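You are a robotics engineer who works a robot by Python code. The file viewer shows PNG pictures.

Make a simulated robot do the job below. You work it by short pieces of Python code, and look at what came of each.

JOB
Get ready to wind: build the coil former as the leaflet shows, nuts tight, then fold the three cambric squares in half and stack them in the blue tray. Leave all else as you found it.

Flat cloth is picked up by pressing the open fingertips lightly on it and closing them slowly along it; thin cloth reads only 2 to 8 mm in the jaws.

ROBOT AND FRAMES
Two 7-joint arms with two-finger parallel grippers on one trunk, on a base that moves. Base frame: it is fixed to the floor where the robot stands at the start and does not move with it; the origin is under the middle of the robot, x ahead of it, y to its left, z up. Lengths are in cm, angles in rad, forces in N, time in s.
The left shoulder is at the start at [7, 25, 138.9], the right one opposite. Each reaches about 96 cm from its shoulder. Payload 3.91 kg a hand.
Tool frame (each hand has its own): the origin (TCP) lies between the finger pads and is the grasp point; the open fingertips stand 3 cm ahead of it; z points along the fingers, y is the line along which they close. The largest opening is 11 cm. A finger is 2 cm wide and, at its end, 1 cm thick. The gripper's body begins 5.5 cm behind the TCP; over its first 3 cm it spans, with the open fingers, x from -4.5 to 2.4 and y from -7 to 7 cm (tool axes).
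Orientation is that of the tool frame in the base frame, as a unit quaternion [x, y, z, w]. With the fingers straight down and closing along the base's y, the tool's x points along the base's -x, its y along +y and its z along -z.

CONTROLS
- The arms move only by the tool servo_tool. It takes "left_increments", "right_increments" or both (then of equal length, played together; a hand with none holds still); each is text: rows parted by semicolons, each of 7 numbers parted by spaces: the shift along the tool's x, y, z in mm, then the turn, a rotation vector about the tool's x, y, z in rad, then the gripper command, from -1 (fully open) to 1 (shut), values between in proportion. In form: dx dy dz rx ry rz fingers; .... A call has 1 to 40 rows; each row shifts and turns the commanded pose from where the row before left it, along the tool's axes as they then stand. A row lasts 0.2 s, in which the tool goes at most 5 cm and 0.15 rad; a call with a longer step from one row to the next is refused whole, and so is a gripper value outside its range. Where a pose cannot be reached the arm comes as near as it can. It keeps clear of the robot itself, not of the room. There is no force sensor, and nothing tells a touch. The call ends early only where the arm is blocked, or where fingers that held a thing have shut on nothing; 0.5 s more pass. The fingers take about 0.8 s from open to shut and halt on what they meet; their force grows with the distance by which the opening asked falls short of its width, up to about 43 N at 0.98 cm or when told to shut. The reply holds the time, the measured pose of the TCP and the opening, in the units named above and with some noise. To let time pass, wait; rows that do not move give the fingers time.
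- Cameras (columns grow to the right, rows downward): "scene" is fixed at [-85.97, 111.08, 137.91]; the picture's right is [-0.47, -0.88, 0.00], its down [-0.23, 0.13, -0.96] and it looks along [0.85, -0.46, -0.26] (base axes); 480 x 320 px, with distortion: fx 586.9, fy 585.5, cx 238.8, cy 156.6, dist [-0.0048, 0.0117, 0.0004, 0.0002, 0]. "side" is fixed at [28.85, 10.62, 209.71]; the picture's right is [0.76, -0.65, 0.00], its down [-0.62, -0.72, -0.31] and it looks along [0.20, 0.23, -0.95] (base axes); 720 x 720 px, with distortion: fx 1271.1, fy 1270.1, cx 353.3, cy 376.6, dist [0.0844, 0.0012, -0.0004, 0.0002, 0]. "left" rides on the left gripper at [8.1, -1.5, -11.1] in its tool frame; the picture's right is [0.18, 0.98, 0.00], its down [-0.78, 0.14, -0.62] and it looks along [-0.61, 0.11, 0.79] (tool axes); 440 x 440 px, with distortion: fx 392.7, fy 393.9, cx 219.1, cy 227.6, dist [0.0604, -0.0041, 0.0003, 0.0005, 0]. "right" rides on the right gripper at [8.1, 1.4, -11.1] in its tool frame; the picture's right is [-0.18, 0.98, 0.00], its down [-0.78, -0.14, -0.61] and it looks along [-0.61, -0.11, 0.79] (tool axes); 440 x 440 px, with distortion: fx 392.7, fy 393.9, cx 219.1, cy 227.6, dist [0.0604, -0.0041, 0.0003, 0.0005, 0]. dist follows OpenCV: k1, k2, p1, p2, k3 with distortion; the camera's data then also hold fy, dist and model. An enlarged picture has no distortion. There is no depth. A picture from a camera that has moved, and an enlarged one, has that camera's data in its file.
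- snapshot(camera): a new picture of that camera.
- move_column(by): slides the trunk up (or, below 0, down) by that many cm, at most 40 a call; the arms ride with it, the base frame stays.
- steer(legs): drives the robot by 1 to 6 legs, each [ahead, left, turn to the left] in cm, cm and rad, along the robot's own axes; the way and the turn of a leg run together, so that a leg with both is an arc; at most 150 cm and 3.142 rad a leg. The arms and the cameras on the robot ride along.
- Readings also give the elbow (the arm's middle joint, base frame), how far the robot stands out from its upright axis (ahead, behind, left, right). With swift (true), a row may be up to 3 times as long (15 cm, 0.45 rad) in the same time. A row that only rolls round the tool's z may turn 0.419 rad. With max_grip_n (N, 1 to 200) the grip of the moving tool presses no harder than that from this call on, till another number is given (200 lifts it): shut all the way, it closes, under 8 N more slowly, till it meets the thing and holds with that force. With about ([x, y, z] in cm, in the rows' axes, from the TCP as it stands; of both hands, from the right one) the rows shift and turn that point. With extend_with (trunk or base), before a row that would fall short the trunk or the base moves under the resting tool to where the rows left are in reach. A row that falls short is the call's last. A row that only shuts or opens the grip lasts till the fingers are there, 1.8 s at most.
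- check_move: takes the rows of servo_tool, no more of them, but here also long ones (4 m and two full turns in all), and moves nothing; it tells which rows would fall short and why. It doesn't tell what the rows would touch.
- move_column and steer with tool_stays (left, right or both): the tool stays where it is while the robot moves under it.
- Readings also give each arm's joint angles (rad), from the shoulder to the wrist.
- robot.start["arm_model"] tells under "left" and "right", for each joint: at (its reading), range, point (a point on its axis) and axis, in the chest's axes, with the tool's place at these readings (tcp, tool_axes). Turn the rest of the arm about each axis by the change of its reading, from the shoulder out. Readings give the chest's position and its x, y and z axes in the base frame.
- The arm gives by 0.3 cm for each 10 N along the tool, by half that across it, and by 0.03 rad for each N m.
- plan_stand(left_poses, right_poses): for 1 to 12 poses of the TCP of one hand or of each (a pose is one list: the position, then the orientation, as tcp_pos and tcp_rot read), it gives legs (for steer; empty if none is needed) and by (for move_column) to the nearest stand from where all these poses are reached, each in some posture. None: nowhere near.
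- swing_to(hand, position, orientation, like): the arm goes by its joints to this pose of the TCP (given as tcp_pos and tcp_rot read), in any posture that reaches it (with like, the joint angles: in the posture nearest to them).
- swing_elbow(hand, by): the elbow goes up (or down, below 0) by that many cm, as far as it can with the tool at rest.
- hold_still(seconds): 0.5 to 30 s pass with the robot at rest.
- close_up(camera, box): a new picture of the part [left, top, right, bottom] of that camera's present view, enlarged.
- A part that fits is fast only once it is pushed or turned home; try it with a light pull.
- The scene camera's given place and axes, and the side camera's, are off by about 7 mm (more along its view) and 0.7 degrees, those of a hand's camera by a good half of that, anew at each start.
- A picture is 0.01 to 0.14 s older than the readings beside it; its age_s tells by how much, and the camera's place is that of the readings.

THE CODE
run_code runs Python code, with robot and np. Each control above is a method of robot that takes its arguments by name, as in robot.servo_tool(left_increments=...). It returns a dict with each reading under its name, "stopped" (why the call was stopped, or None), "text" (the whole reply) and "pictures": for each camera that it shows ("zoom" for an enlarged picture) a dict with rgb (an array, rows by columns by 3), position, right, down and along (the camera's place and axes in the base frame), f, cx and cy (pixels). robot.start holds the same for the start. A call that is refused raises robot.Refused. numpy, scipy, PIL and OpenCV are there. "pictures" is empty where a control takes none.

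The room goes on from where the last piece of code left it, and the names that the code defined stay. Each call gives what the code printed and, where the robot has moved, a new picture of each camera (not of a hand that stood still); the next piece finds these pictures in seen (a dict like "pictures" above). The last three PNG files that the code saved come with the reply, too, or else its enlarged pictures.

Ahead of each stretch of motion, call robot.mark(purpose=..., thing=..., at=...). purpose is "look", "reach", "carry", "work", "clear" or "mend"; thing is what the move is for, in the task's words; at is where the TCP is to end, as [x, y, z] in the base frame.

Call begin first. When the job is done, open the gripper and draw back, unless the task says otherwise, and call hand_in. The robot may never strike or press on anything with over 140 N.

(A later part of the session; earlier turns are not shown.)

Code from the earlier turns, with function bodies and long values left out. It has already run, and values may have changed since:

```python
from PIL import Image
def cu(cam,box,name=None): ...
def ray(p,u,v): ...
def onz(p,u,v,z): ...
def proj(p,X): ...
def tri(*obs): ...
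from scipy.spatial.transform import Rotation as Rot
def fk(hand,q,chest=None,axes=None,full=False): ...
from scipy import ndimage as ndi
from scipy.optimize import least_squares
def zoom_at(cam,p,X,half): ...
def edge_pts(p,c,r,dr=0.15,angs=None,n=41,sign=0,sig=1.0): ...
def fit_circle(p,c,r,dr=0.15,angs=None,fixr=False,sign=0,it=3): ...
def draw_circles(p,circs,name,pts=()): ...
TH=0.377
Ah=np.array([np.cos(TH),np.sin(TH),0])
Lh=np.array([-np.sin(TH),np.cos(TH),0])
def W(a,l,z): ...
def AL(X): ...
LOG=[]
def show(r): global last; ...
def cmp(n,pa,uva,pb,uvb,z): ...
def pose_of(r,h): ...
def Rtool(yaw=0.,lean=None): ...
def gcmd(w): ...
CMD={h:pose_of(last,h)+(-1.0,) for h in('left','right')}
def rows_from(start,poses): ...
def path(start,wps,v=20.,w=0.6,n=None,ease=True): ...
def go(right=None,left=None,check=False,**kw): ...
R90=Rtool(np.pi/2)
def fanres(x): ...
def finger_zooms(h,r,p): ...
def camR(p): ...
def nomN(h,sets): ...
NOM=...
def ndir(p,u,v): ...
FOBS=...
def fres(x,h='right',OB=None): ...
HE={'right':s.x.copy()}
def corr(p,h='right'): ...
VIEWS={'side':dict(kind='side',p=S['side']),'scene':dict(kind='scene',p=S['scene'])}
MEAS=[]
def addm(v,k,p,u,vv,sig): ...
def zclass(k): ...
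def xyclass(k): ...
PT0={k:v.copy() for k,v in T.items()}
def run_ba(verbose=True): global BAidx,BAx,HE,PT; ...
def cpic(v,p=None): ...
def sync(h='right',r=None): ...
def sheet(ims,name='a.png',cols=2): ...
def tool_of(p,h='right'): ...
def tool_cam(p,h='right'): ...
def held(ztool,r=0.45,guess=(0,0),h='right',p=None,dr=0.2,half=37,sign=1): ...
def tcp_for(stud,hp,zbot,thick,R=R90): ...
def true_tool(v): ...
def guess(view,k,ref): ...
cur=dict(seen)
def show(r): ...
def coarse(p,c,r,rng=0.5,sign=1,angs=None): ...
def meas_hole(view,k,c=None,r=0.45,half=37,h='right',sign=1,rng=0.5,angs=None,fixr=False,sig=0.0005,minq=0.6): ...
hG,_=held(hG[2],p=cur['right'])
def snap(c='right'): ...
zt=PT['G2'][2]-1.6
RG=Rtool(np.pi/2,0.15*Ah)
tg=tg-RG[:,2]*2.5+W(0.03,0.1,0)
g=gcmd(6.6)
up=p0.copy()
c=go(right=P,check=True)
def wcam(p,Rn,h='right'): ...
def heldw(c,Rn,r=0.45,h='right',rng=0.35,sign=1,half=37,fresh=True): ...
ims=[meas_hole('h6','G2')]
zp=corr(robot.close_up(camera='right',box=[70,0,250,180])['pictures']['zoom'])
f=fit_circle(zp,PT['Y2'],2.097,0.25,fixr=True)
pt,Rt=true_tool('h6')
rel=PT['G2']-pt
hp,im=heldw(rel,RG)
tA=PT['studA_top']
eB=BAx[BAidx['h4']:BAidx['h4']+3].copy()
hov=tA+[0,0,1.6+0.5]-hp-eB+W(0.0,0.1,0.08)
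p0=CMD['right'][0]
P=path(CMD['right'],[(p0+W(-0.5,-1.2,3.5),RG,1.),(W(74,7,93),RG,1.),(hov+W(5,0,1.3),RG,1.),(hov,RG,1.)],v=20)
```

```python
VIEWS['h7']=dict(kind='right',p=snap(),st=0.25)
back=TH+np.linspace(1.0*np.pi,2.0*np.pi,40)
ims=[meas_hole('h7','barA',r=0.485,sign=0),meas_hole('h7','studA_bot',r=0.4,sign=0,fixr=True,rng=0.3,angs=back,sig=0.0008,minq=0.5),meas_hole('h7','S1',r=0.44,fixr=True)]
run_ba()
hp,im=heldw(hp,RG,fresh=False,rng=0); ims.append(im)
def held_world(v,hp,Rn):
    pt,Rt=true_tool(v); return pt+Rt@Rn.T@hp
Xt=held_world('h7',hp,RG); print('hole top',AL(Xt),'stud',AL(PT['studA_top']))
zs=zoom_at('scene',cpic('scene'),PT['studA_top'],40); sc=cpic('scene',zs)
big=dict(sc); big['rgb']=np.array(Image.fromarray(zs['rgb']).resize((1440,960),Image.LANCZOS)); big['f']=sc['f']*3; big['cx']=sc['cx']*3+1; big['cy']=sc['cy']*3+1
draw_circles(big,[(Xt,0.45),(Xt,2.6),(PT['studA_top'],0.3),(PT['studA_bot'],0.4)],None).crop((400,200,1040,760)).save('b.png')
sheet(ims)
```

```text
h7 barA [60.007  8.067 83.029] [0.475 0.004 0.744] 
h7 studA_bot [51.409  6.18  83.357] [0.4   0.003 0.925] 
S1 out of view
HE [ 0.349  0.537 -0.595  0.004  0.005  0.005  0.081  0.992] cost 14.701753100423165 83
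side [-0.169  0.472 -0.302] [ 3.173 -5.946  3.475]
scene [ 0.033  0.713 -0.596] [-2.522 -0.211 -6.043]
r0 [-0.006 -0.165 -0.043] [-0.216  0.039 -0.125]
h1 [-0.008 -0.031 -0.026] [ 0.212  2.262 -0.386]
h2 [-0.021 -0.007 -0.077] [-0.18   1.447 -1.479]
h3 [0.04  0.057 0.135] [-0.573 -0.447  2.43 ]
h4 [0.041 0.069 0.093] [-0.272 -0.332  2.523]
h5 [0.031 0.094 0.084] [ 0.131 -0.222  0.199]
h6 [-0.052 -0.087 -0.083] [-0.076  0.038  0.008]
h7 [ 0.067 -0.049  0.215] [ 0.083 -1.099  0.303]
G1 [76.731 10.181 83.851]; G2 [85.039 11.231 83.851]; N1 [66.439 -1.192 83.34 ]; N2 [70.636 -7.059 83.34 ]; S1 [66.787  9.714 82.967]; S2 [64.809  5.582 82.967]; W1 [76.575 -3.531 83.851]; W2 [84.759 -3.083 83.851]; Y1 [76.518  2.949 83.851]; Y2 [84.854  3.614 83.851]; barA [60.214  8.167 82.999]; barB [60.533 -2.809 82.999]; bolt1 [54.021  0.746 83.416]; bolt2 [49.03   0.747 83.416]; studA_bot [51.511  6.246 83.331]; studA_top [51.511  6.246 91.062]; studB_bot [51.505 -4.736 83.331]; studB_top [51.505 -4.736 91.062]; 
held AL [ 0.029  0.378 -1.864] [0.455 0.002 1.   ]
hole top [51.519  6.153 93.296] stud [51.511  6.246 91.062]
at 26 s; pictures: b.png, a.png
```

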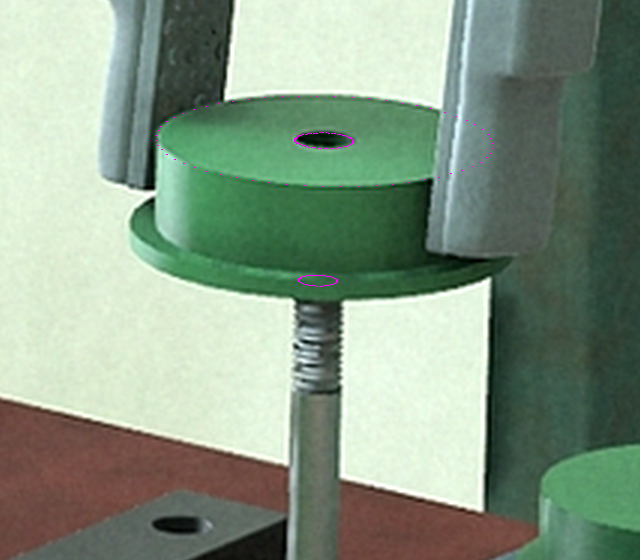

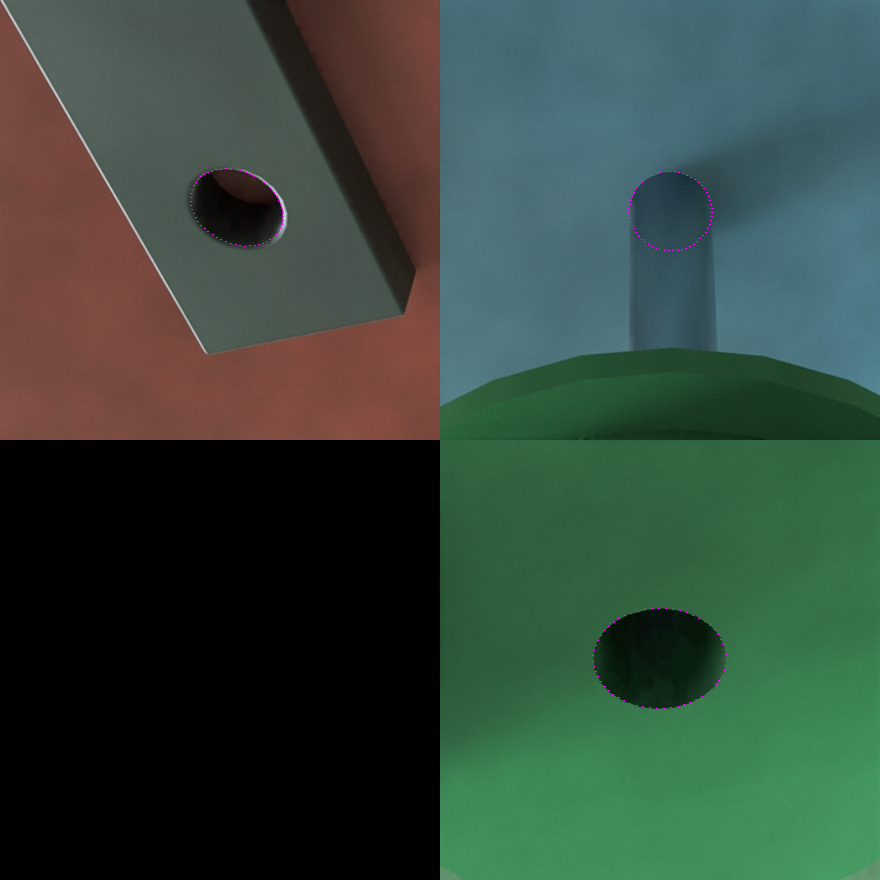

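```python
def insert(dxy,gap,travel,Rn,drift=W(-0.08,0,0),g=1.):
    """dxy: side correction; gap: bottom above the stud's tip; travel: all the way down"""
    p0=CMD['right'][0]; dxy=np.array([dxy[0],dxy[1],0])
    zs=[max(gap-0.3,0)*0.6,max(gap-0.12,0),gap+0.25]
    if travel>gap+0.8: zs.append(gap+0.8)
    rest=travel-zs[-1]
    if rest>0:
        n=int(np.ceil(rest/1.25)); u=np.arange(1,n+1)/n; zs+=list(zs[-1]+rest*(0.5*u+0.5*(3*u*u-2*u**3)))
    return [(p0+dxy-[0,0,z]+drift*max(z-gap,0)/7.7,Rn,g) for z in zs]
d=PT['studA_top']-Xt+W(0,0.01,0); gap=Xt[2]-1.6-PT['studA_top'][2]; travel=Xt[2]-1.6-PT['studA_bot'][2]-0.05
P=insert(d,gap,travel,RG); print(gap,travel,[round(q[0][2],2) for q in P])
robot.mark(purpose='carry',thing='second green disc',at=list(P[-1][0]))
r=go(right=P)
def scene_zoom(X,name='b.png',circs=(),k=2):
    zs=zoom_at('scene',cpic('scene'),X,40); sc=cpic('scene',zs)
    big=dict(sc); big['rgb']=np.array(Image.fromarray(zs['rgb']).resize((480*k,320*k),Image.LANCZOS)); big['f']=sc['f']*k; big['cx']=sc['cx']*k+(k-1)/2; big['cy']=sc['cy']*k+(k-1)/2
    draw_circles(big,circs,name); return big
MID=(PT['studA_bot']+PT['studB_bot'])/2+[0,0,4]
_=scene_zoom(MID)
```

```text
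0.633569595828888 8.314902310065971 [np.float64(94.82), np.float64(94.5), np.float64(94.13), np.float64(93.58), np.float64(92.76), np.float64(91.54), np.float64(90.14), np.float64(88.74), np.float64(87.53), np.float64(86.7)]
t 28.1 stopped None
left AL [ 62.954  87.177 100.24 ] [26.44, 104.23, 100.24] [-0.183, 0.983, 0.001, 0.001] grip 10.99 q [0.061, 0.885, -0.059, 1.854, 0.906, -1.759, 0.257] elbowAL [ 26.923  95.162 113.51 ]
right AL [51.424  5.957 86.71 ] [45.62, 24.47, 86.71] [0.825, -0.561, -0.063, -0.042] grip 5.14 q [0.536, 1.185, -1.367, 2.0, 0.962, -0.948, -0.672] elbowAL [ 31.586 -22.089 124.5  ]
base [0.51, 42.38, 0.371] chest [0.74, 42.64, 138.73]
right err AL [ 0.082 -0.038  0.008] rot [ 0.001  0.001 -0.   ]
at 28 s; pictures: scene, right, side, b.png
```

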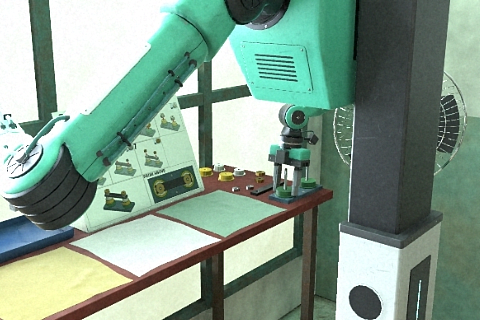

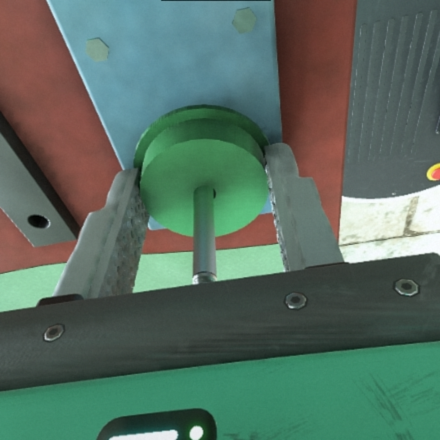

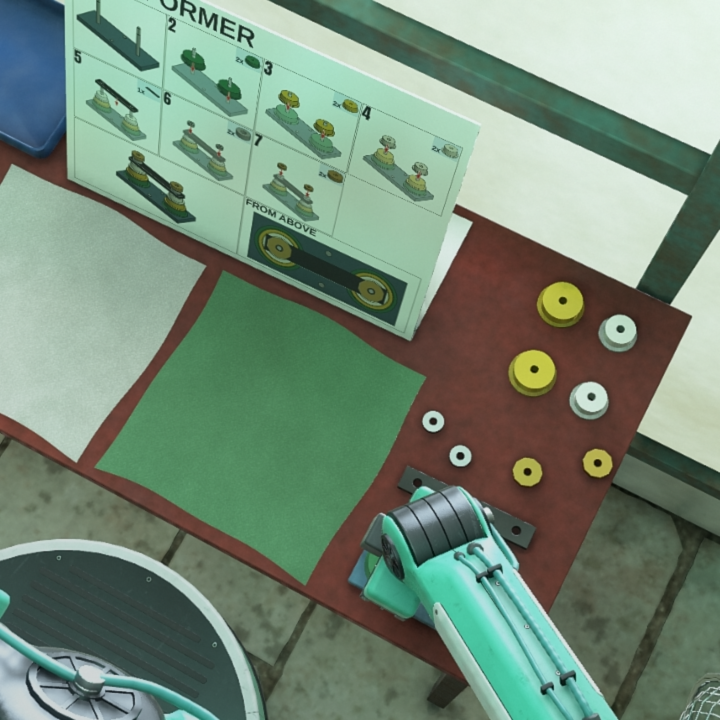

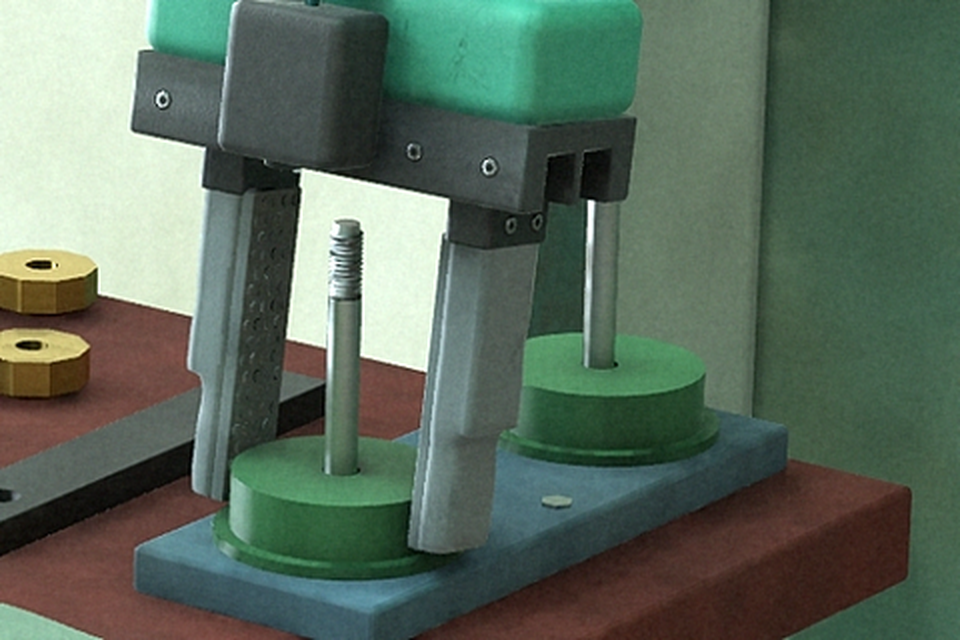

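```python
NV=[10]
def newview(st=0.25):
    NV[0]+=1; v='h%d'%NV[0]; VIEWS[v]=dict(kind='right',p=snap(),st=st); return v
def perr(v): return BAx[BAidx[v]:BAidx[v]+3].copy()
RH={'G':0.452,'Y':0.452,'W':0.452,'S':0.44,'N':0.427}
def fetch(k,tg,Rn,wrel,wopen,old,new,mid=None):
    p0,R0_,_=CMD['right']; g0=gcmd(wrel); g=gcmd(wopen)
    up=p0.copy(); up[2]=max(94.6,p0[2]+1.5)
    wp=[(up,R0_,g0),(up+W(3.5,0,0)+[0,0,max(95.8-up[2],0.3)]+Lh*((tg-up)@Lh)*0.15,Rn if mid is None else mid,g),(tg+W(-1.5,0,4.5),Rn,g),(tg+W(0,0,2.2),Rn,g),(tg,Rn,g)]
    P=path((p0,R0_,g0),wp,v=22)
    robot.mark(purpose='clear',thing=old,at=list(p0)); r=go(right=[(p0,R0_,g0)])
    assert not r['stopped']
    robot.mark(purpose='reach',thing=new,at=list(tg)); r=go(right=P)
    assert not r['stopped']
def grip(k,Rn,name,F=15):
    v=newview(0.2); ims=[meas_hole(v,k,r=RH[k[0]])]
    for k2 in TABLE:
        if k2!=k and k2[0] in RH:
            u,vv=proj(corr(cur['right']),PT[k2])[0]
            if 12<u<428 and 12<vv<200: ims.append(meas_hole(v,k2,r=RH[k2[0]],minq=0.8))
    run_ba(False); pt,Rt=true_tool(v); rel=PT[k]-pt; print(k,'rel TCP',AL(rel),'pose err',AL(perr(v)))
    assert abs(AL(rel)[0])<0.3 and abs(AL(rel)[1])<0.45
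    robot.mark(purpose='reach',thing=name,at=list(CMD['right'][0]))
    r=go(right=[(CMD['right'][0],Rn,1.0)],max_grip_n=F)
    hp,im=heldw(rel,Rn,r=RH[k[0]]); TABLE.remove(k); ims.append(im); sheet(ims,'c.png',cols=3)
    return hp
EH={'B':W(0.04,0.07,0.10)+W(-0.02,-0.13,-0.07),'A':W(0.06,0.02,0.15)+W(0.02,-0.1,-0.06)}  # true minus commanded
def carry(s,hp,thick,Rn,name,gap=0.55):
    hov=PT['stud%s_top'%s]+[0,0,thick+gap]-hp-EH[s]; p0=CMD['right'][0]
    P=path(CMD['right'],[(p0+W(-0.2,0,3.0),Rn,1.),(hov+W(4.5,0,1.0)+Lh*((p0-hov)@Lh)*0.15,Rn,1.),(hov,Rn,1.)],v=22)
    robot.mark(purpose='carry',thing=name,at=list(hov)); r=go(right=P); assert not r['stopped']
def align(s,hp,Rn,rh,ro,extra=()):
    v=newview(); ims=[]
    for k2 in ['barA','barB']+[k for k in TABLE if k[0] in 'NS']:
        if k2 not in TABLE: continue
        u,vv=proj(corr(cur['right']),PT[k2])[0]
        if 8<u<428 and 12<vv<260: ims.append(meas_hole(v,k2,r=RH.get(k2[0],0.485),sign=0 if k2[0]=='b' else 1,minq=0.7))
    for e in extra: ims.append(meas_hole(v,**e))
    run_ba(False)
    hp2,im=heldw(hp,Rn,r=rh,fresh=False,rng=0.12); ims.append(im)
    Xt=held_world(v,hp2,Rn); st=PT['stud%s_top'%s]; print('hole top',AL(Xt),'stud',AL(st),'diff',AL(st-Xt),'pose err',AL(perr(v)),'true-cmd',AL(true_tool(v)[0]-CMD['right'][0]))
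    sheet(ims,'a.png',cols=3)
    big=scene_zoom(st,None,k=3); draw_circles(big,[(Xt,rh),(Xt,ro),(st,0.3),(st-[0,0,1.7],0.4)],None).crop((400,200,1040,760)).save('b.png')
    return hp2,Xt,v
TABLE=['Y1','Y2','W1','W2','S1','S2','N1','N2','barA','barB']
zt=PT['Y1'][2]-1.6
tg=PT['Y1'].copy(); tg[2]=zt+3.55; tg+=W(0.03,0.03,0.05)
fetch('Y1',tg,R90,6.4,5.6,'second green disc','yellow disc')
hp=grip('Y1',R90,'yellow disc')
carry('B',hp,1.6,R90,'yellow disc')
hp,Xt,v=align('B',hp,R90,0.452,2.1)
```

```text
t 28.6 stopped None
left AL [ 62.916  87.192 100.25 ] [26.4, 104.23, 100.25] [-0.183, 0.983, 0.001, 0.001] grip 10.99 q [0.061, 0.885, -0.059, 1.854, 0.906, -1.759, 0.257] elbowAL [ 26.923  95.162 113.51 ]
right AL [51.33   5.963 86.59 ] [45.53, 24.44, 86.59] [0.825, -0.56, -0.064, -0.041] grip 6.44 q [0.536, 1.183, -1.367, 1.998, 0.963, -0.948, -0.672] elbowAL [ 31.586 -22.089 124.5  ]
base [0.51, 42.38, 0.371] chest [0.68, 42.63, 138.73]
right err AL [-0.013 -0.033 -0.112] rot [0.002 0.004 0.001]
t 31.4 stopped None
left AL [ 62.928  87.219 100.24 ] [26.4, 104.26, 100.24] [-0.183, 0.983, 0.001, 0.001] grip 10.99 q [0.056, 0.885, -0.058, 1.854, 0.906, -1.756, 0.257] elbowAL [ 26.83   95.199 113.69 ]
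right AL [76.58   3.021 85.8  ] [70.09, 31.0, 85.8] [0.828, -0.561, -0.002, -0.001] grip 5.49 q [0.826, 0.763, -1.26, 1.274, 1.127, -1.204, -1.07] elbowAL [ 45.352 -12.041 118.92 ]
base [0.51, 42.38, 0.371] chest [0.78, 42.71, 138.91]
right err AL [ 0.032  0.041 -0.051] rot [0.004 0.001 0.003]
h11 Y1 [76.563  3.001 83.851] [0.453 0.001 1.   ] 
Y1 rel TCP [-0.009 -0.062 -1.9  ] pose err [-0.035 -0.029 -0.023]
t 33.0 stopped None
left AL [ 62.946  87.212 100.23 ] [26.42, 104.26, 100.23] [-0.183, 0.983, 0.001, 0.001] grip 10.99 q [0.058, 0.885, -0.058, 1.854, 0.906, -1.756, 0.257] elbowAL [ 26.83   95.199 113.69 ]
right AL [76.597  2.928 85.85 ] [70.14, 30.92, 85.85] [0.828, -0.561, -0.002, -0.003] grip 4.13 q [0.826, 0.764, -1.257, 1.276, 1.129, -1.203, -1.073] elbowAL [ 45.312 -12.144 118.9  ]
base [0.51, 42.38, 0.371] chest [0.79, 42.72, 138.91]
right err AL [ 0.049 -0.051 -0.001] rot [ 0.007 -0.003  0.003]
held AL [ 0.017 -0.019 -1.9  ] [0.452 0.001 1.   ]
Traceback (most recent call last):
  File "code30", line 50, in <module>
    carry('B',hp,1.6,R90,'yellow disc')
    ~~~~~^^^^^^^^^^^^^^^^^^^^^^^^^^^^^^
  File "code30", line 31, in carry
    robot.mark(purpose='carry',thing=name,at=list(hov)); r=go(right=P); assert not r['stopped']
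                                                           ~~^^^^^^^^^
  File "code11", line 37, in go
    r=robot.servo_tool(**a,**kw); show(r)
Refused: row 5 steps farther than a row can; nothing moved
at 33 s; pictures: scene, right, side, c.png
```

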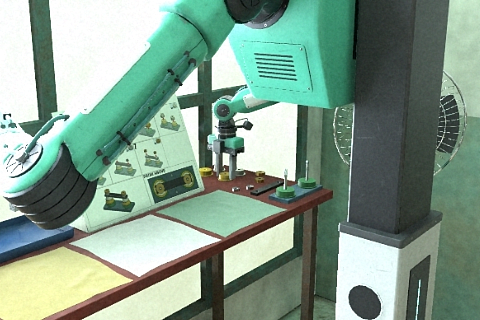

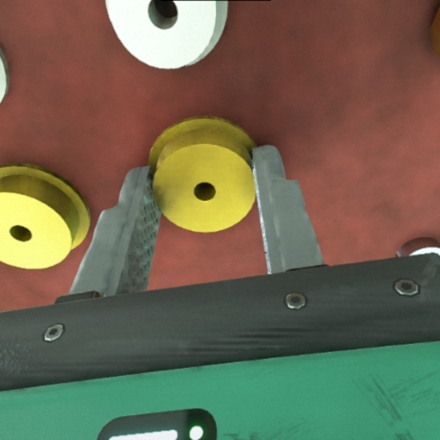

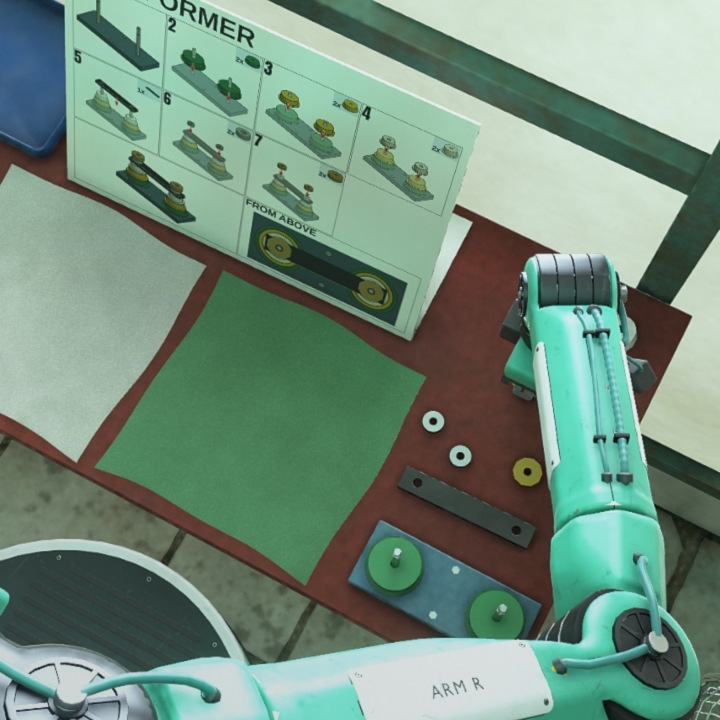

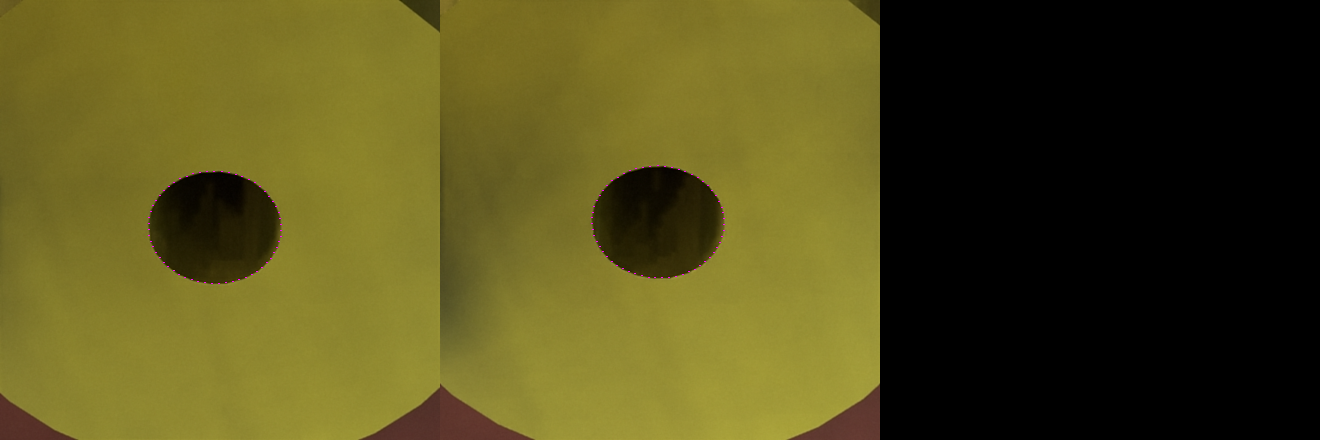

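```python
_path=path
def steps_ok(start,P,dl=4.7,da=0.14):
    Q=[start]+P
    return all(np.linalg.norm(b[0]-a[0])<=dl and Rot.from_matrix(a[1].T@b[1]).magnitude()<=da for a,b in zip(Q[:-1],Q[1:]))
def path(start,wps,v=20.,w=0.6,n=None,ease=True):
    P=_path(start,wps,v,w,n,ease)
    while not steps_ok(start,P): P=_path(start,wps,v,w,len(P)+1,ease)
    return P
def show(r):
    global last
    last=r; LOG.append({k:v for k,v in r.items() if k not in('pictures',)})
    print('t',r.get('time_s'),'stopped',r.get('stopped'))
    for h in SHOW: print(' ',h,'AL',AL(r[h+'_tcp_pos']),'grip',r[h+'_grip_width'],'q',r[h+'_joint angles'],'elbow',AL(r[h+'_elbow']).round(0))
    return r
SHOW=['right']
carry('B',hp,1.6,R90,'yellow disc')
hp,Xt,v=align('B',hp,R90,0.452,2.1)
```

```text
t 35.6 stopped None
  right AL [51.434 -4.748 94.99 ] grip 4.13 q [0.585, 1.447, -1.281, 2.089, 1.089, -1.04, -0.822] elbow [ 27. -25. 133.]
right err AL [-0.04  -0.095 -0.093] rot [0.007 0.    0.   ]
h12 barB [60.408 -2.95  83.001] [0.487 0.006 0.889] 
h12 S2 [64.691  5.383 82.969] [0.437 0.002 0.978] 
held AL [ 0.014 -0.019 -1.9  ] [0.452 0.001 1.   ]
hole top [51.495 -4.694 93.188] stud [51.5   -4.733 91.05 ] diff [ 0.005 -0.038 -2.138] pose err [0.064 0.066 0.104] true-cmd [ 0.002 -0.035  0.004]
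at 36 s; pictures: scene, right, side, a.png, b.png
```

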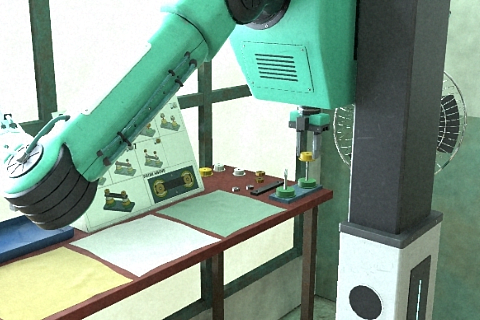

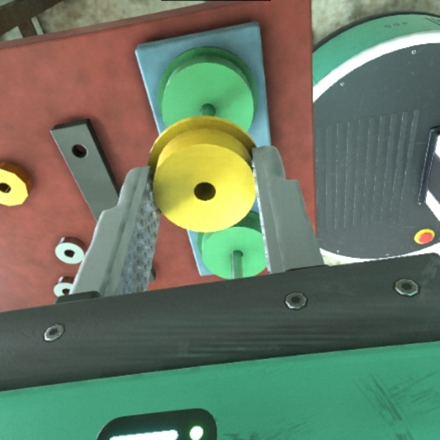

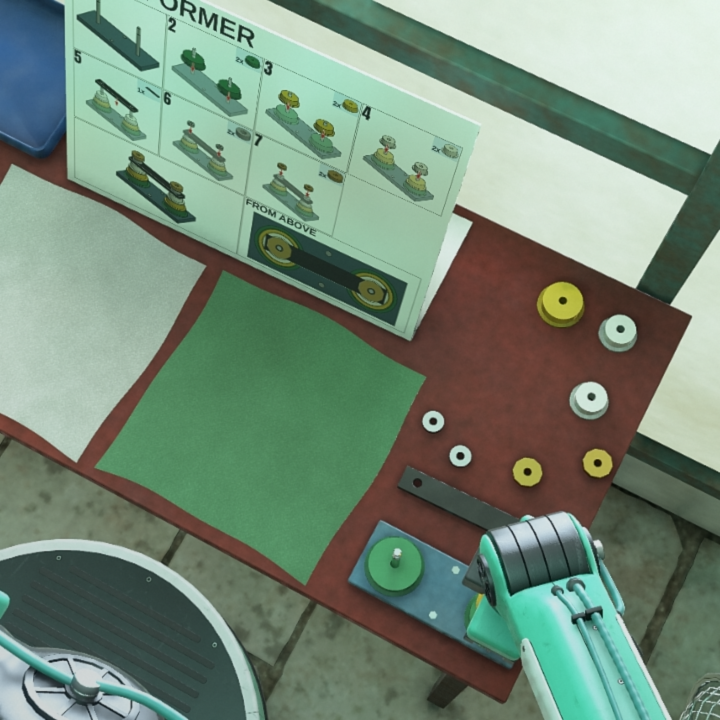

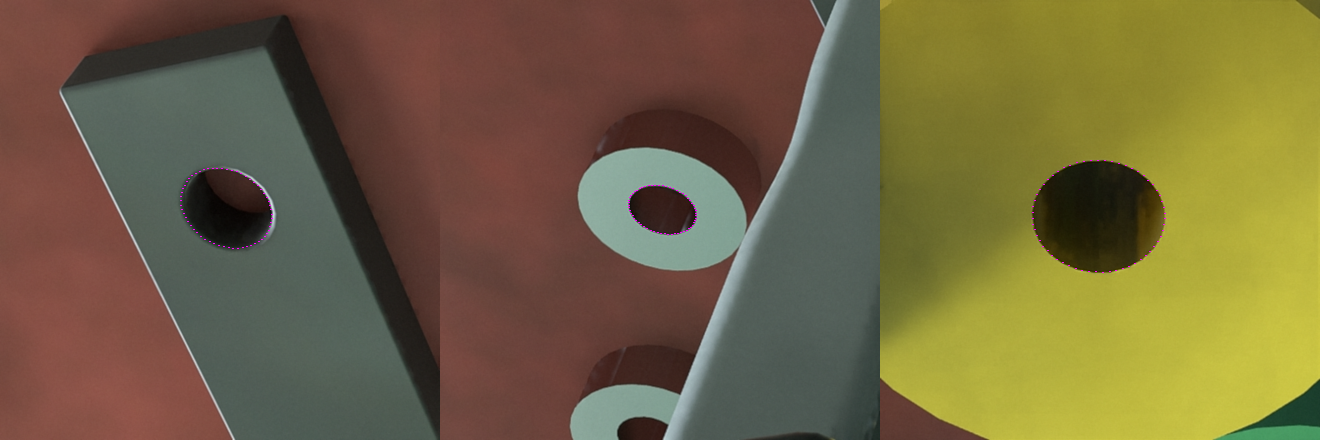

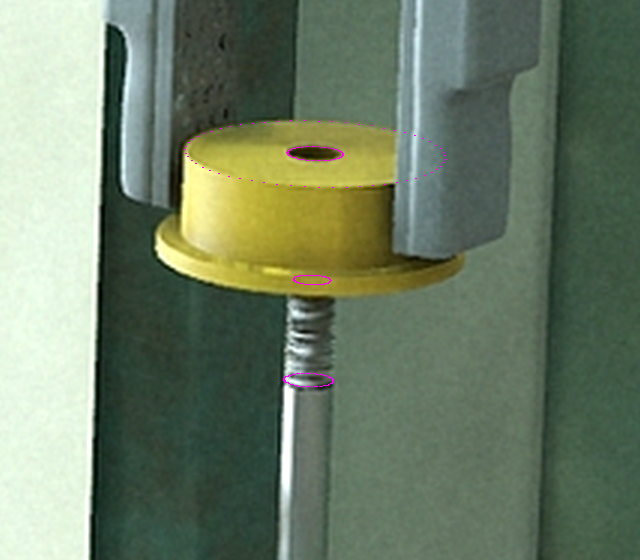

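```python
def fit_height(big,xy,r,z0,rng=0.35,angs=None):
    img=ndi.gaussian_filter(big['rgb'].astype(float),(1.5,1.5,0)); best=[]
    if angs is None: angs=TH+np.linspace(0.45*np.pi,0.95*np.pi,30)   # the arc facing the scene camera
    u=np.stack([np.cos(angs),np.sin(angs),0*angs],1)
    zs=np.arange(z0-rng,z0+rng,0.01)
    for z in zs:
        uv=proj(big,np.array([xy[0],xy[1],z])+r*u)
        s=lambda dv:np.stack([ndi.map_coordinates(img[...,k],[uv[:,1]+dv,uv[:,0]],order=1) for k in range(3)],1)
        best.append(np.linalg.norm(s(-1)-s(1),axis=1).mean())
    return zs[int(np.argmax(best))]
big=scene_zoom(MID,None,k=3); zb=PT['studB_bot'][2]
hts=[fit_height(big,PT['stud%s_bot'%s],2.6,zb+1.6) for s in 'AB']; print(zb,hts)
draw_circles(big,[([*PT['stud%s_bot'%s][:2],z],2.6) for s,z in zip('AB',hts)]+[(PT['stud%s_bot'%s],2.95) for s in 'AB'],'a.png')
STK={'A':hts[0],'B':hts[1]}
def put(s,Xt,thick,Rn,name,zseat,drift=W(-0.04,0,0)):
    st=PT['stud%s_top'%s]; d=st-Xt; assert np.hypot(d[0],d[1])<0.3
    gap=Xt[2]-thick-st[2]; travel=Xt[2]-thick-zseat-0.06
    P=insert(d,gap,travel,Rn,drift); robot.mark(purpose='carry',thing=name,at=list(P[-1][0])); r=go(right=P); assert not r['stopped']
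if abs(hts[1]-zb-1.6)<0.12:
    put('B',Xt,1.6,R90,'yellow disc',STK['B']); _=scene_zoom(MID)
```

```text
83.31695449232855 [np.float64(84.98695449232876), np.float64(84.99695449232877)]
t 37.9 stopped None
  right AL [51.455 -4.778 88.5  ] grip 4.13 q [0.555, 1.342, -1.361, 1.957, 1.004, -0.949, -0.805] elbow [ 29. -24. 130.]
right err AL [ 0.006 -0.086 -0.052] rot [0.007 0.    0.   ]
at 38 s; pictures: scene, right, side, a.png, b.png
```

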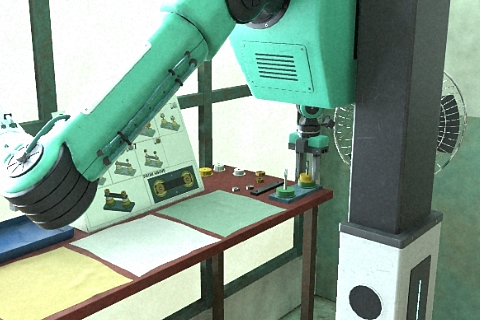

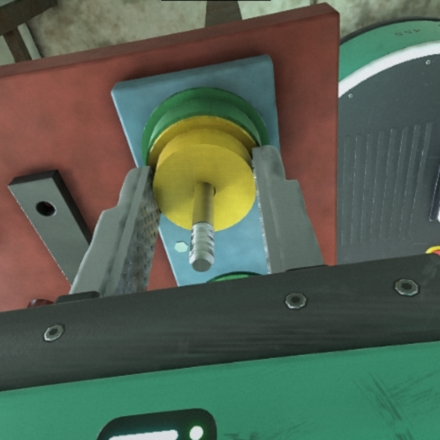

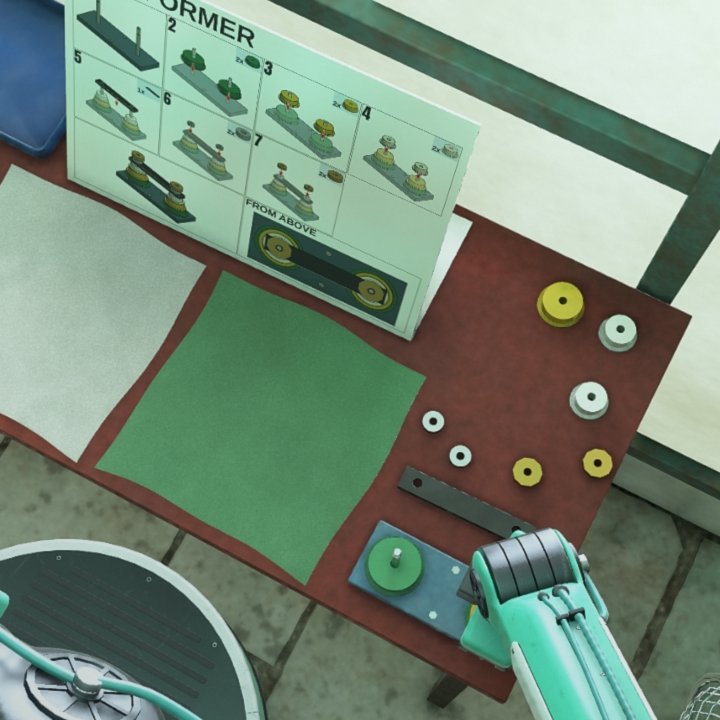

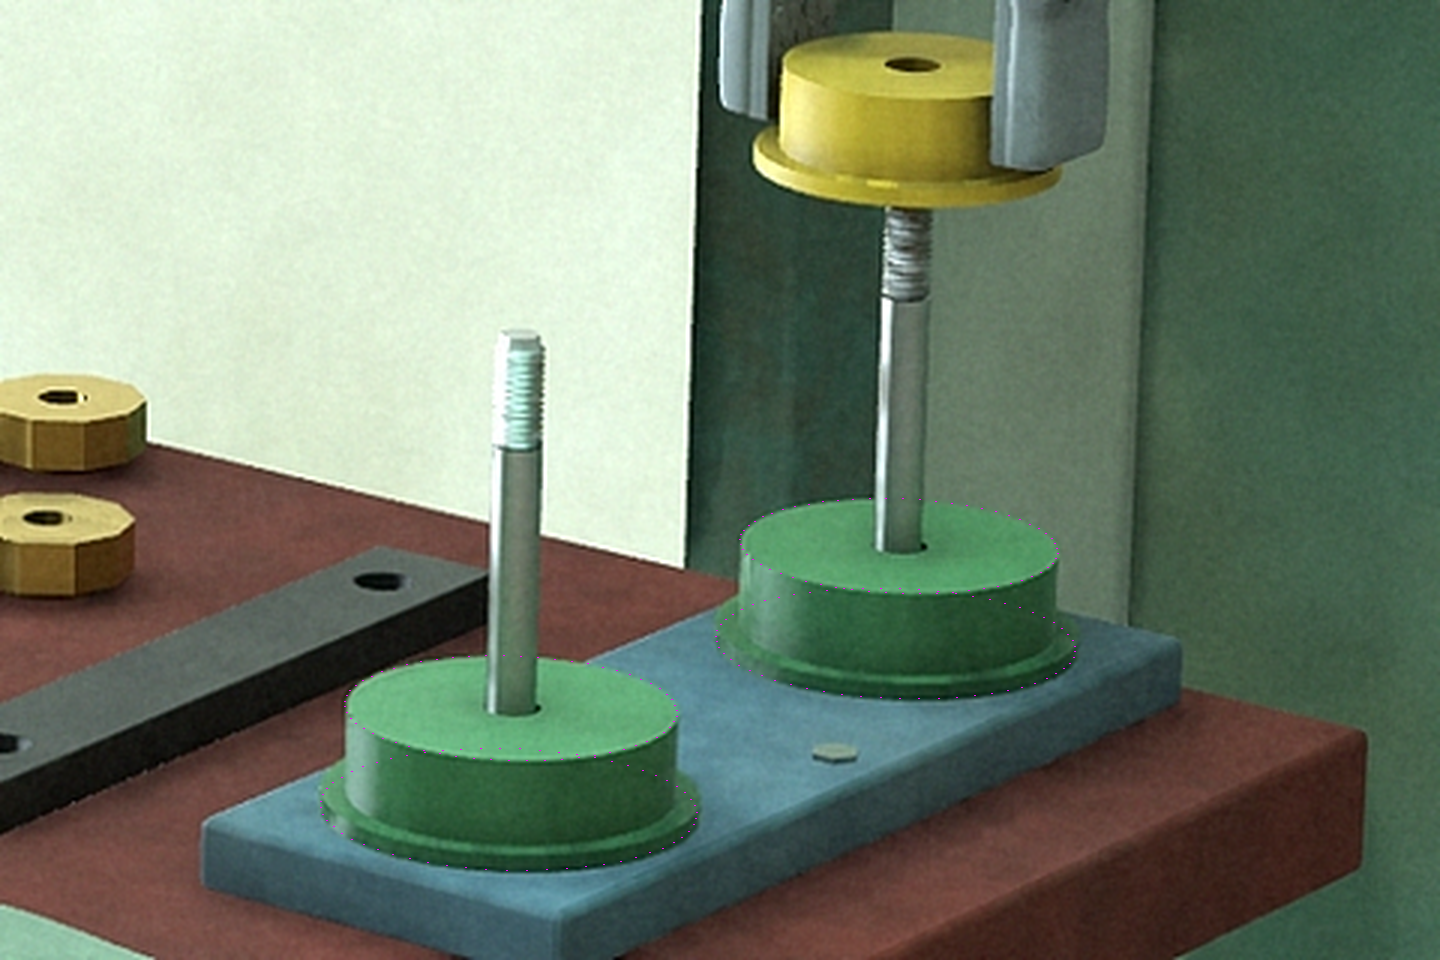

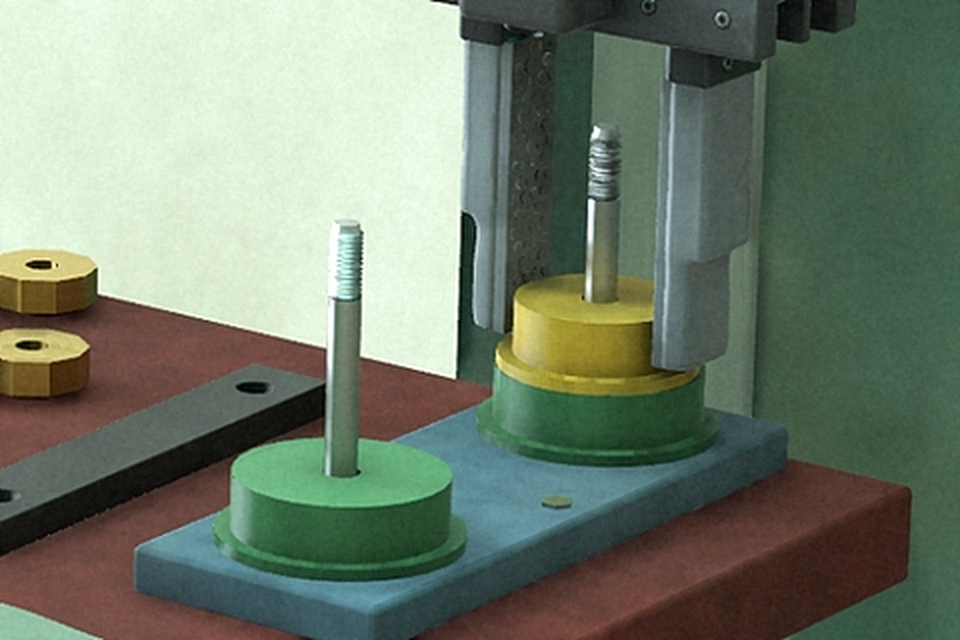

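```python
TD=1.68; zt=PT['Y2'][2]-TD
tg=PT['Y2'].copy(); tg[2]=zt+3.62; tg+=W(0.0,0.05,0.06)
fetch('Y2',tg,R90,5.4,5.6,'yellow disc','second yellow disc')
hp=grip('Y2',R90,'second yellow disc')
carry('A',hp,TD,R90,'second yellow disc',gap=0.5)
hp,Xt,v=align('A',hp,R90,0.452,2.1)
```

```text
t 38.5 stopped None
  right AL [51.436 -4.824 88.49 ] grip 5.42 q [0.553, 1.344, -1.361, 1.957, 1.005, -0.949, -0.806] elbow [ 29. -24. 130.]
right err AL [-0.012 -0.133 -0.062] rot [0.007 0.    0.   ]
t 41.6 stopped None
  right AL [84.85   3.672 85.85 ] grip 5.42 q [0.937, 0.562, -1.253, 0.904, 1.171, -1.21, -1.25] elbow [ 51.  -6. 119.]
right err AL [-0.008  0.009  0.008] rot [-0.001 -0.003  0.003]
h13 Y2 [84.934  3.756 83.842] [0.457 0.001 0.978] 
Y2 rel TCP [ 0.115  0.068 -1.904] pose err [-0.055 -0.086 -0.061]
t 43.3 stopped None
  right AL [84.889  3.688 85.88 ] grip 4.06 q [0.937, 0.562, -1.251, 0.904, 1.171, -1.208, -1.251] elbow [ 51.  -6. 119.]
right err AL [0.031 0.026 0.038] rot [ 0.002 -0.003  0.003]
held AL [ 0.038  0.009 -1.904] [0.457 0.001 0.967]
t 46.2 stopped None
  right AL [51.286  6.26  94.98 ] grip 4.06 q [0.62, 1.232, -1.306, 2.206, 0.93, -1.246, -0.539] elbow [ 32. -23. 127.]
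right err AL [-0.109 -0.073 -0.066] rot [ 0.003 -0.001  0.003]
h14 barA [60.027  8.101 82.988] [0.484 0.006 0.878] 
held AL [ 0.034  0.008 -1.904] [0.456 0.001 1.   ]
hole top [51.472  6.327 93.128] stud [51.501  6.261 91.042] diff [ 0.029 -0.066 -2.087] pose err [0.132 0.039 0.076] true-cmd [ 0.039 -0.02  -0.013]
at 46 s; pictures: scene, right, side, c.png, a.png, b.png
```

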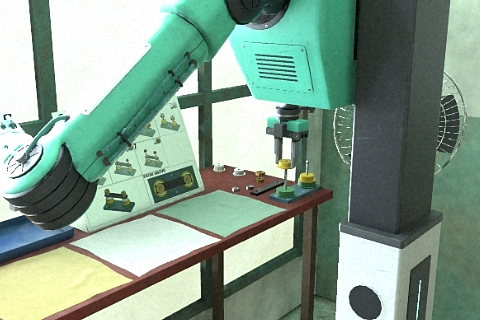

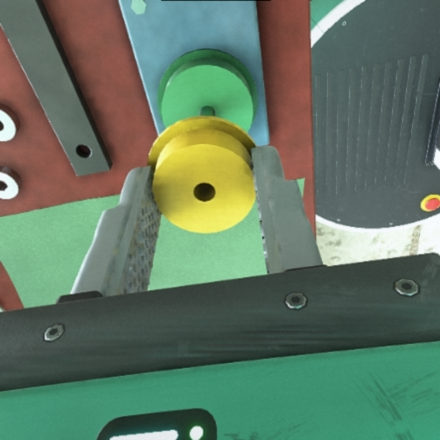

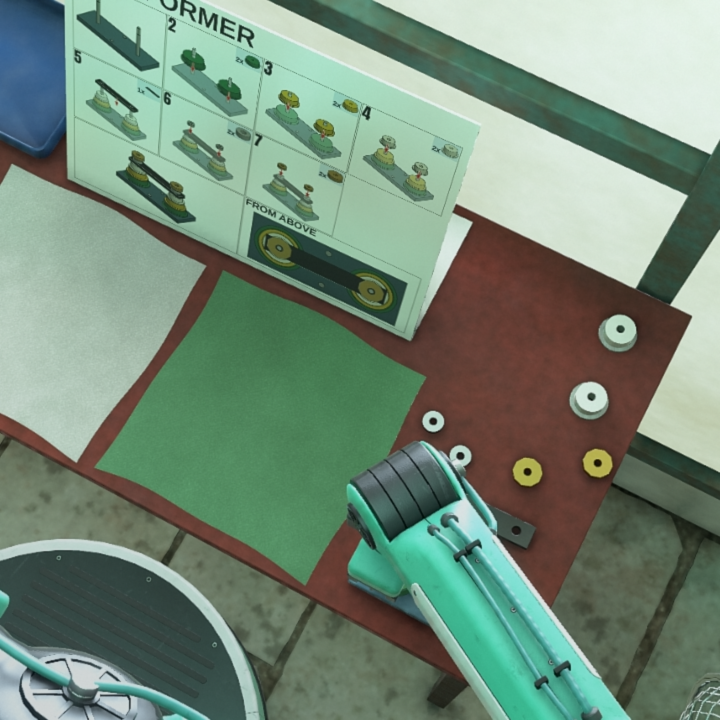

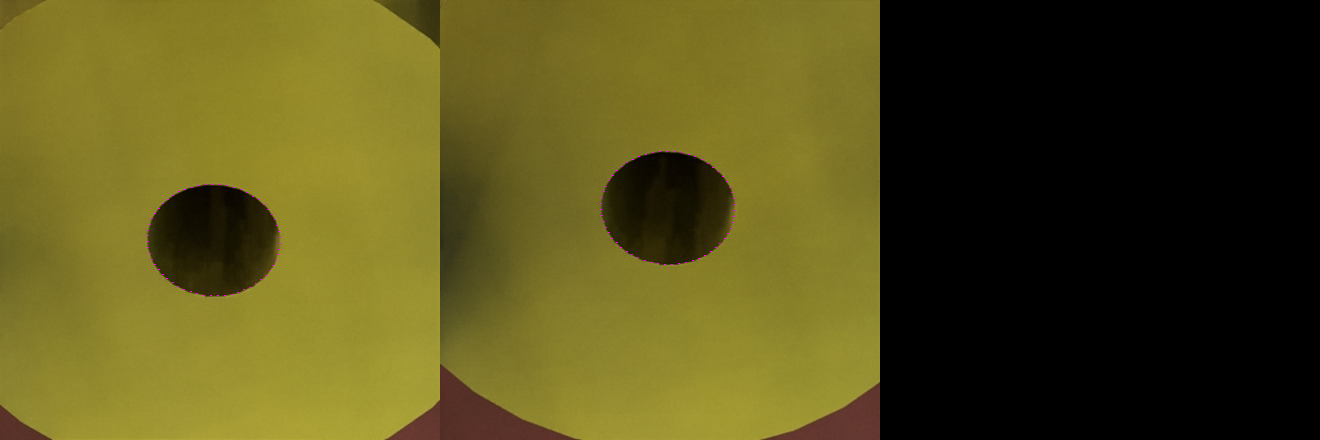

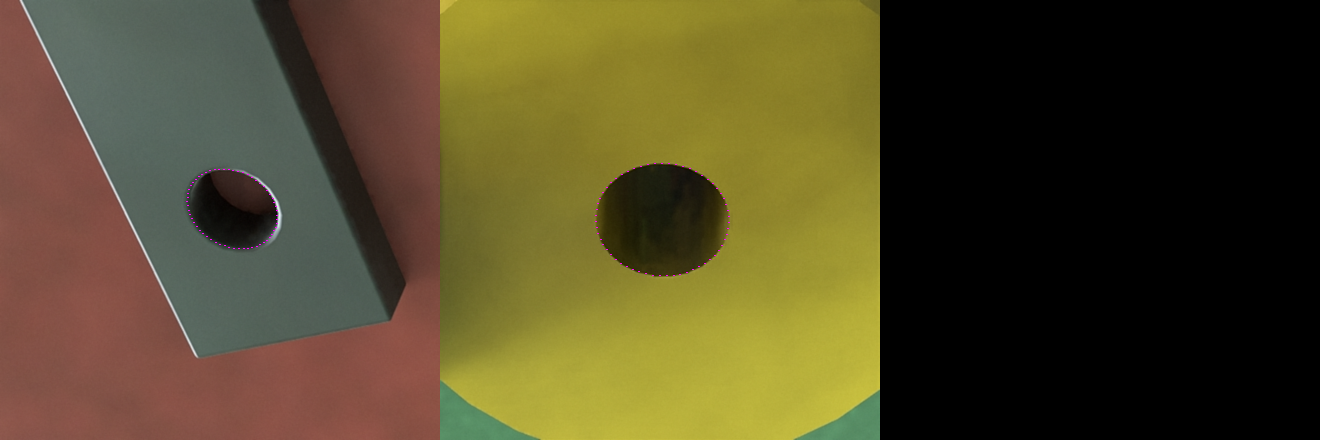

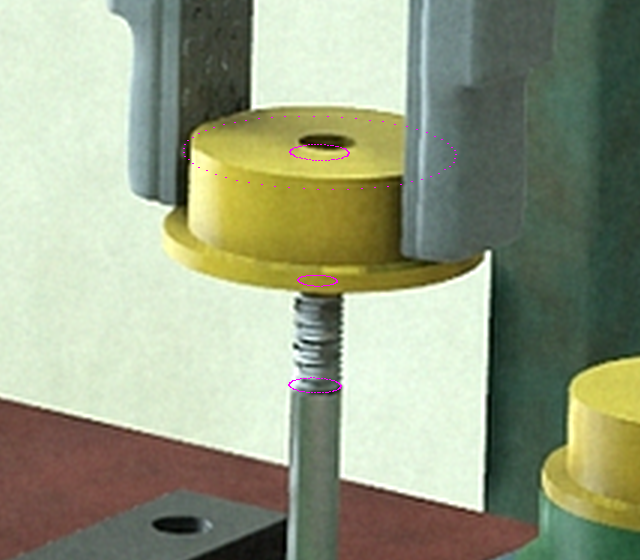

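```python
_zc,_xc=zclass,xyclass
def zclass(k): return k if k.startswith('held') else _zc(k)
def scene_hole(X,r,k=3):
    big=scene_zoom(X,None,k=k); c=coarse(big,X,r,0.9,1); f=fit_circle(big,c,r,0.12,sign=1,fixr=True,it=1)
    return big,f
def refine(s,v,hp,Rn,rh,ro,foot=None,rfoot=0.45):
    ims=[]
    if foot is not None:
        k='stud%s_f%d'%(s,round(foot*2)); PT0[k]=PT[k]=np.array([*PT['stud%s_top'%s][:2],foot]); ZPRI[zclass(k)]=foot-PT['studA_bot'][2]
        ims.append(meas_hole(v,k,r=rfoot,sign=1,fixr=True,rng=0.25,angs=TH+np.linspace(1.1*np.pi,1.9*np.pi,36),sig=0.0008,minq=0.6))
    k='held'+v; X=held_world(v,hp,Rn); PT0[k]=X
    pw=wcam(VIEWS[v]['p'],Rn); addm(v,k,pw,*proj(pw,hp)[0],0.0004)
    big,f=scene_hole(X,rh); print('scene fit',np.round(f[1:],3)); addm('scene',k,big,*proj(big,f[0])[0],0.00015)
    run_ba(False); Xt=PT[k]; st=PT['stud%s_top'%s]
    print('hole top',AL(Xt),'stud',AL(st),'diff',AL(st-Xt),'pose err',AL(perr(v)),'true-cmd',AL(true_tool(v)[0]-CMD['right'][0]),'in hand',AL(Xt-true_tool(v)[0]))
    big=scene_zoom(st,None,k=3); ims.append(draw_circles(big,[(Xt,rh),(Xt,ro),(st,0.3),(st-[0,0,1.7],0.4)],None).crop((500,220,940,660)))
    sheet(ims,'b.png'); return Xt
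ZPRI={}
def run_ba(verbose=True):
    global BAx,BAidx,PT,HE
    names=sorted({m[1] for m in MEAS}); xy=sorted({xyclass(k) for k in names}); zc=sorted({zclass(k) for k in names})
    vs=list(VIEWS); old=dict(BAidx); BAidx={v:8+6*i for i,v in enumerate(vs)}; o=8+6*len(vs)
    ixy={k:o+2*i for i,k in enumerate(xy)}; o+=2*len(xy); iz={k:o+i for i,k in enumerate(zc)}; o+=len(zc)
    x0=np.zeros(o); x0[:8]=HE['right']
    for v in old:
        if v in BAidx: x0[BAidx[v]:BAidx[v]+6]=BAx[old[v]:old[v]+6]
    for k in names: x0[ixy[xyclass(k)]:ixy[xyclass(k)]+2]=PT0[k][:2]; x0[iz[zclass(k)]]=PT0[k][2]
    t0=np.array([VIEWS[v]['p']['position'] for v in vs]); Rc0=np.array([camR(VIEWS[v]['p']) for v in vs]); hand=np.array([VIEWS[v]['kind']=='right' for v in vs])
    Rt0=Rc0@NOM['right'][1].T; tcp0=t0-Rt0@NOM['right'][0]
    sg_e=np.array([[VIEWS[v].get('st',0.15 if v!='r0' else 0.5)]*3+[0.004]*3 if VIEWS[v]['kind']=='right' else [0.8]*3+[0.012]*3 for v in vs])
    def cams(x):
        e=x[8:8+6*len(vs)].reshape(-1,6); Re=Rot.from_rotvec(e[:,3:]).as_matrix()
        t=np.where(hand[:,None],tcp0+e[:,:3]+Re@Rt0@(NOM['right'][0]+x[:3]),t0+e[:,:3])
        Rc=Re@Rc0; Rc=np.where(hand[:,None,None],Rc@Rot.from_rotvec(x[3:6]).as_matrix(),Rc); return t,Rc,e
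    pidx=lambda k:[ixy[xyclass(k)],ixy[xyclass(k)]+1,iz[zclass(k)]]
    mi=np.array([pidx(m[1]) for m in MEAS]); mv=np.array([vs.index(m[0]) for m in MEAS]); md=np.array([m[2] for m in MEAS]); ms=np.array([m[3] for m in MEAS])
    def res(x):
        t,Rc,e=cams(x); c=np.einsum('nji,nj->ni',Rc[mv],x[mi]-t[mv])
        return np.concatenate([fres(x[:8])*np.r_[np.ones(2*len(FOBS))*0.7,np.ones(8)],((c[:,:2]/c[:,2:]-md)/ms[:,None]).ravel(),(e/sg_e).ravel(),
              [(x[iz[z]]-x[iz['stud_bot']]-dz)/0.03 for z,dz in ZPRI.items() if z in iz]])
    s=least_squares(res,x0,x_scale='jac',loss='soft_l1',f_scale=2); BAx=s.x; HE['right']=s.x[:8].copy()
    PT={k:s.x[pidx(k)] for k in names}; PT0.update(PT); t,Rc,e=cams(s.x)
    for i,v in enumerate(vs): VIEWS[v]['cam']=(t[i],Rc[i])
    n0=2*len(FOBS)+8
    for i,m in enumerate(MEAS):
        ee=s.fun[n0+2*i:n0+2*i+2]
        if np.abs(ee).max()>3: print('  big',m[0],m[1],ee)
    if verbose: print('HE',s.x[:8],'cost',s.cost,len(s.fun)-o)
Xt=refine('A',v,hp,R90,0.452,2.1,foot=PT['studA_bot'][2]+TD)
```

```text
h14 studA_f170 [51.349  6.232 84.987] [0.45  0.002 0.917] 
scene fit [0.452 0.012 0.744]
hole top [51.443  6.182 93.296] stud [51.499  6.268 91.051] diff [ 0.056  0.087 -2.245] pose err [0.13  0.013 0.052] true-cmd [ 0.038 -0.046 -0.037] in hand [ 0.01  -0.106 -1.713]
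at 46 s; pictures: b.png
```

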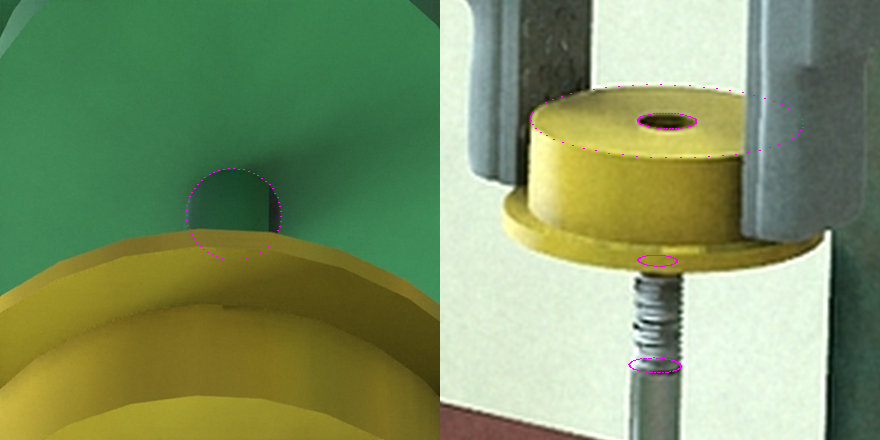

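```python
put('A',Xt-W(0.01,0,0),TD,R90,'second yellow disc',PT['studA_bot'][2]+TD,drift=W(0,0,0)); _=scene_zoom(MID)
```

```text
t 48.3 stopped None
  right AL [51.408  6.351 88.46 ] grip 4.06 q [0.572, 1.15, -1.375, 2.065, 0.841, -1.148, -0.543] elbow [ 33. -21. 124.]
right err AL [-0.053 -0.068 -0.028] rot [ 0.003 -0.001  0.003]
at 48 s; pictures: scene, right, side, b.png
```

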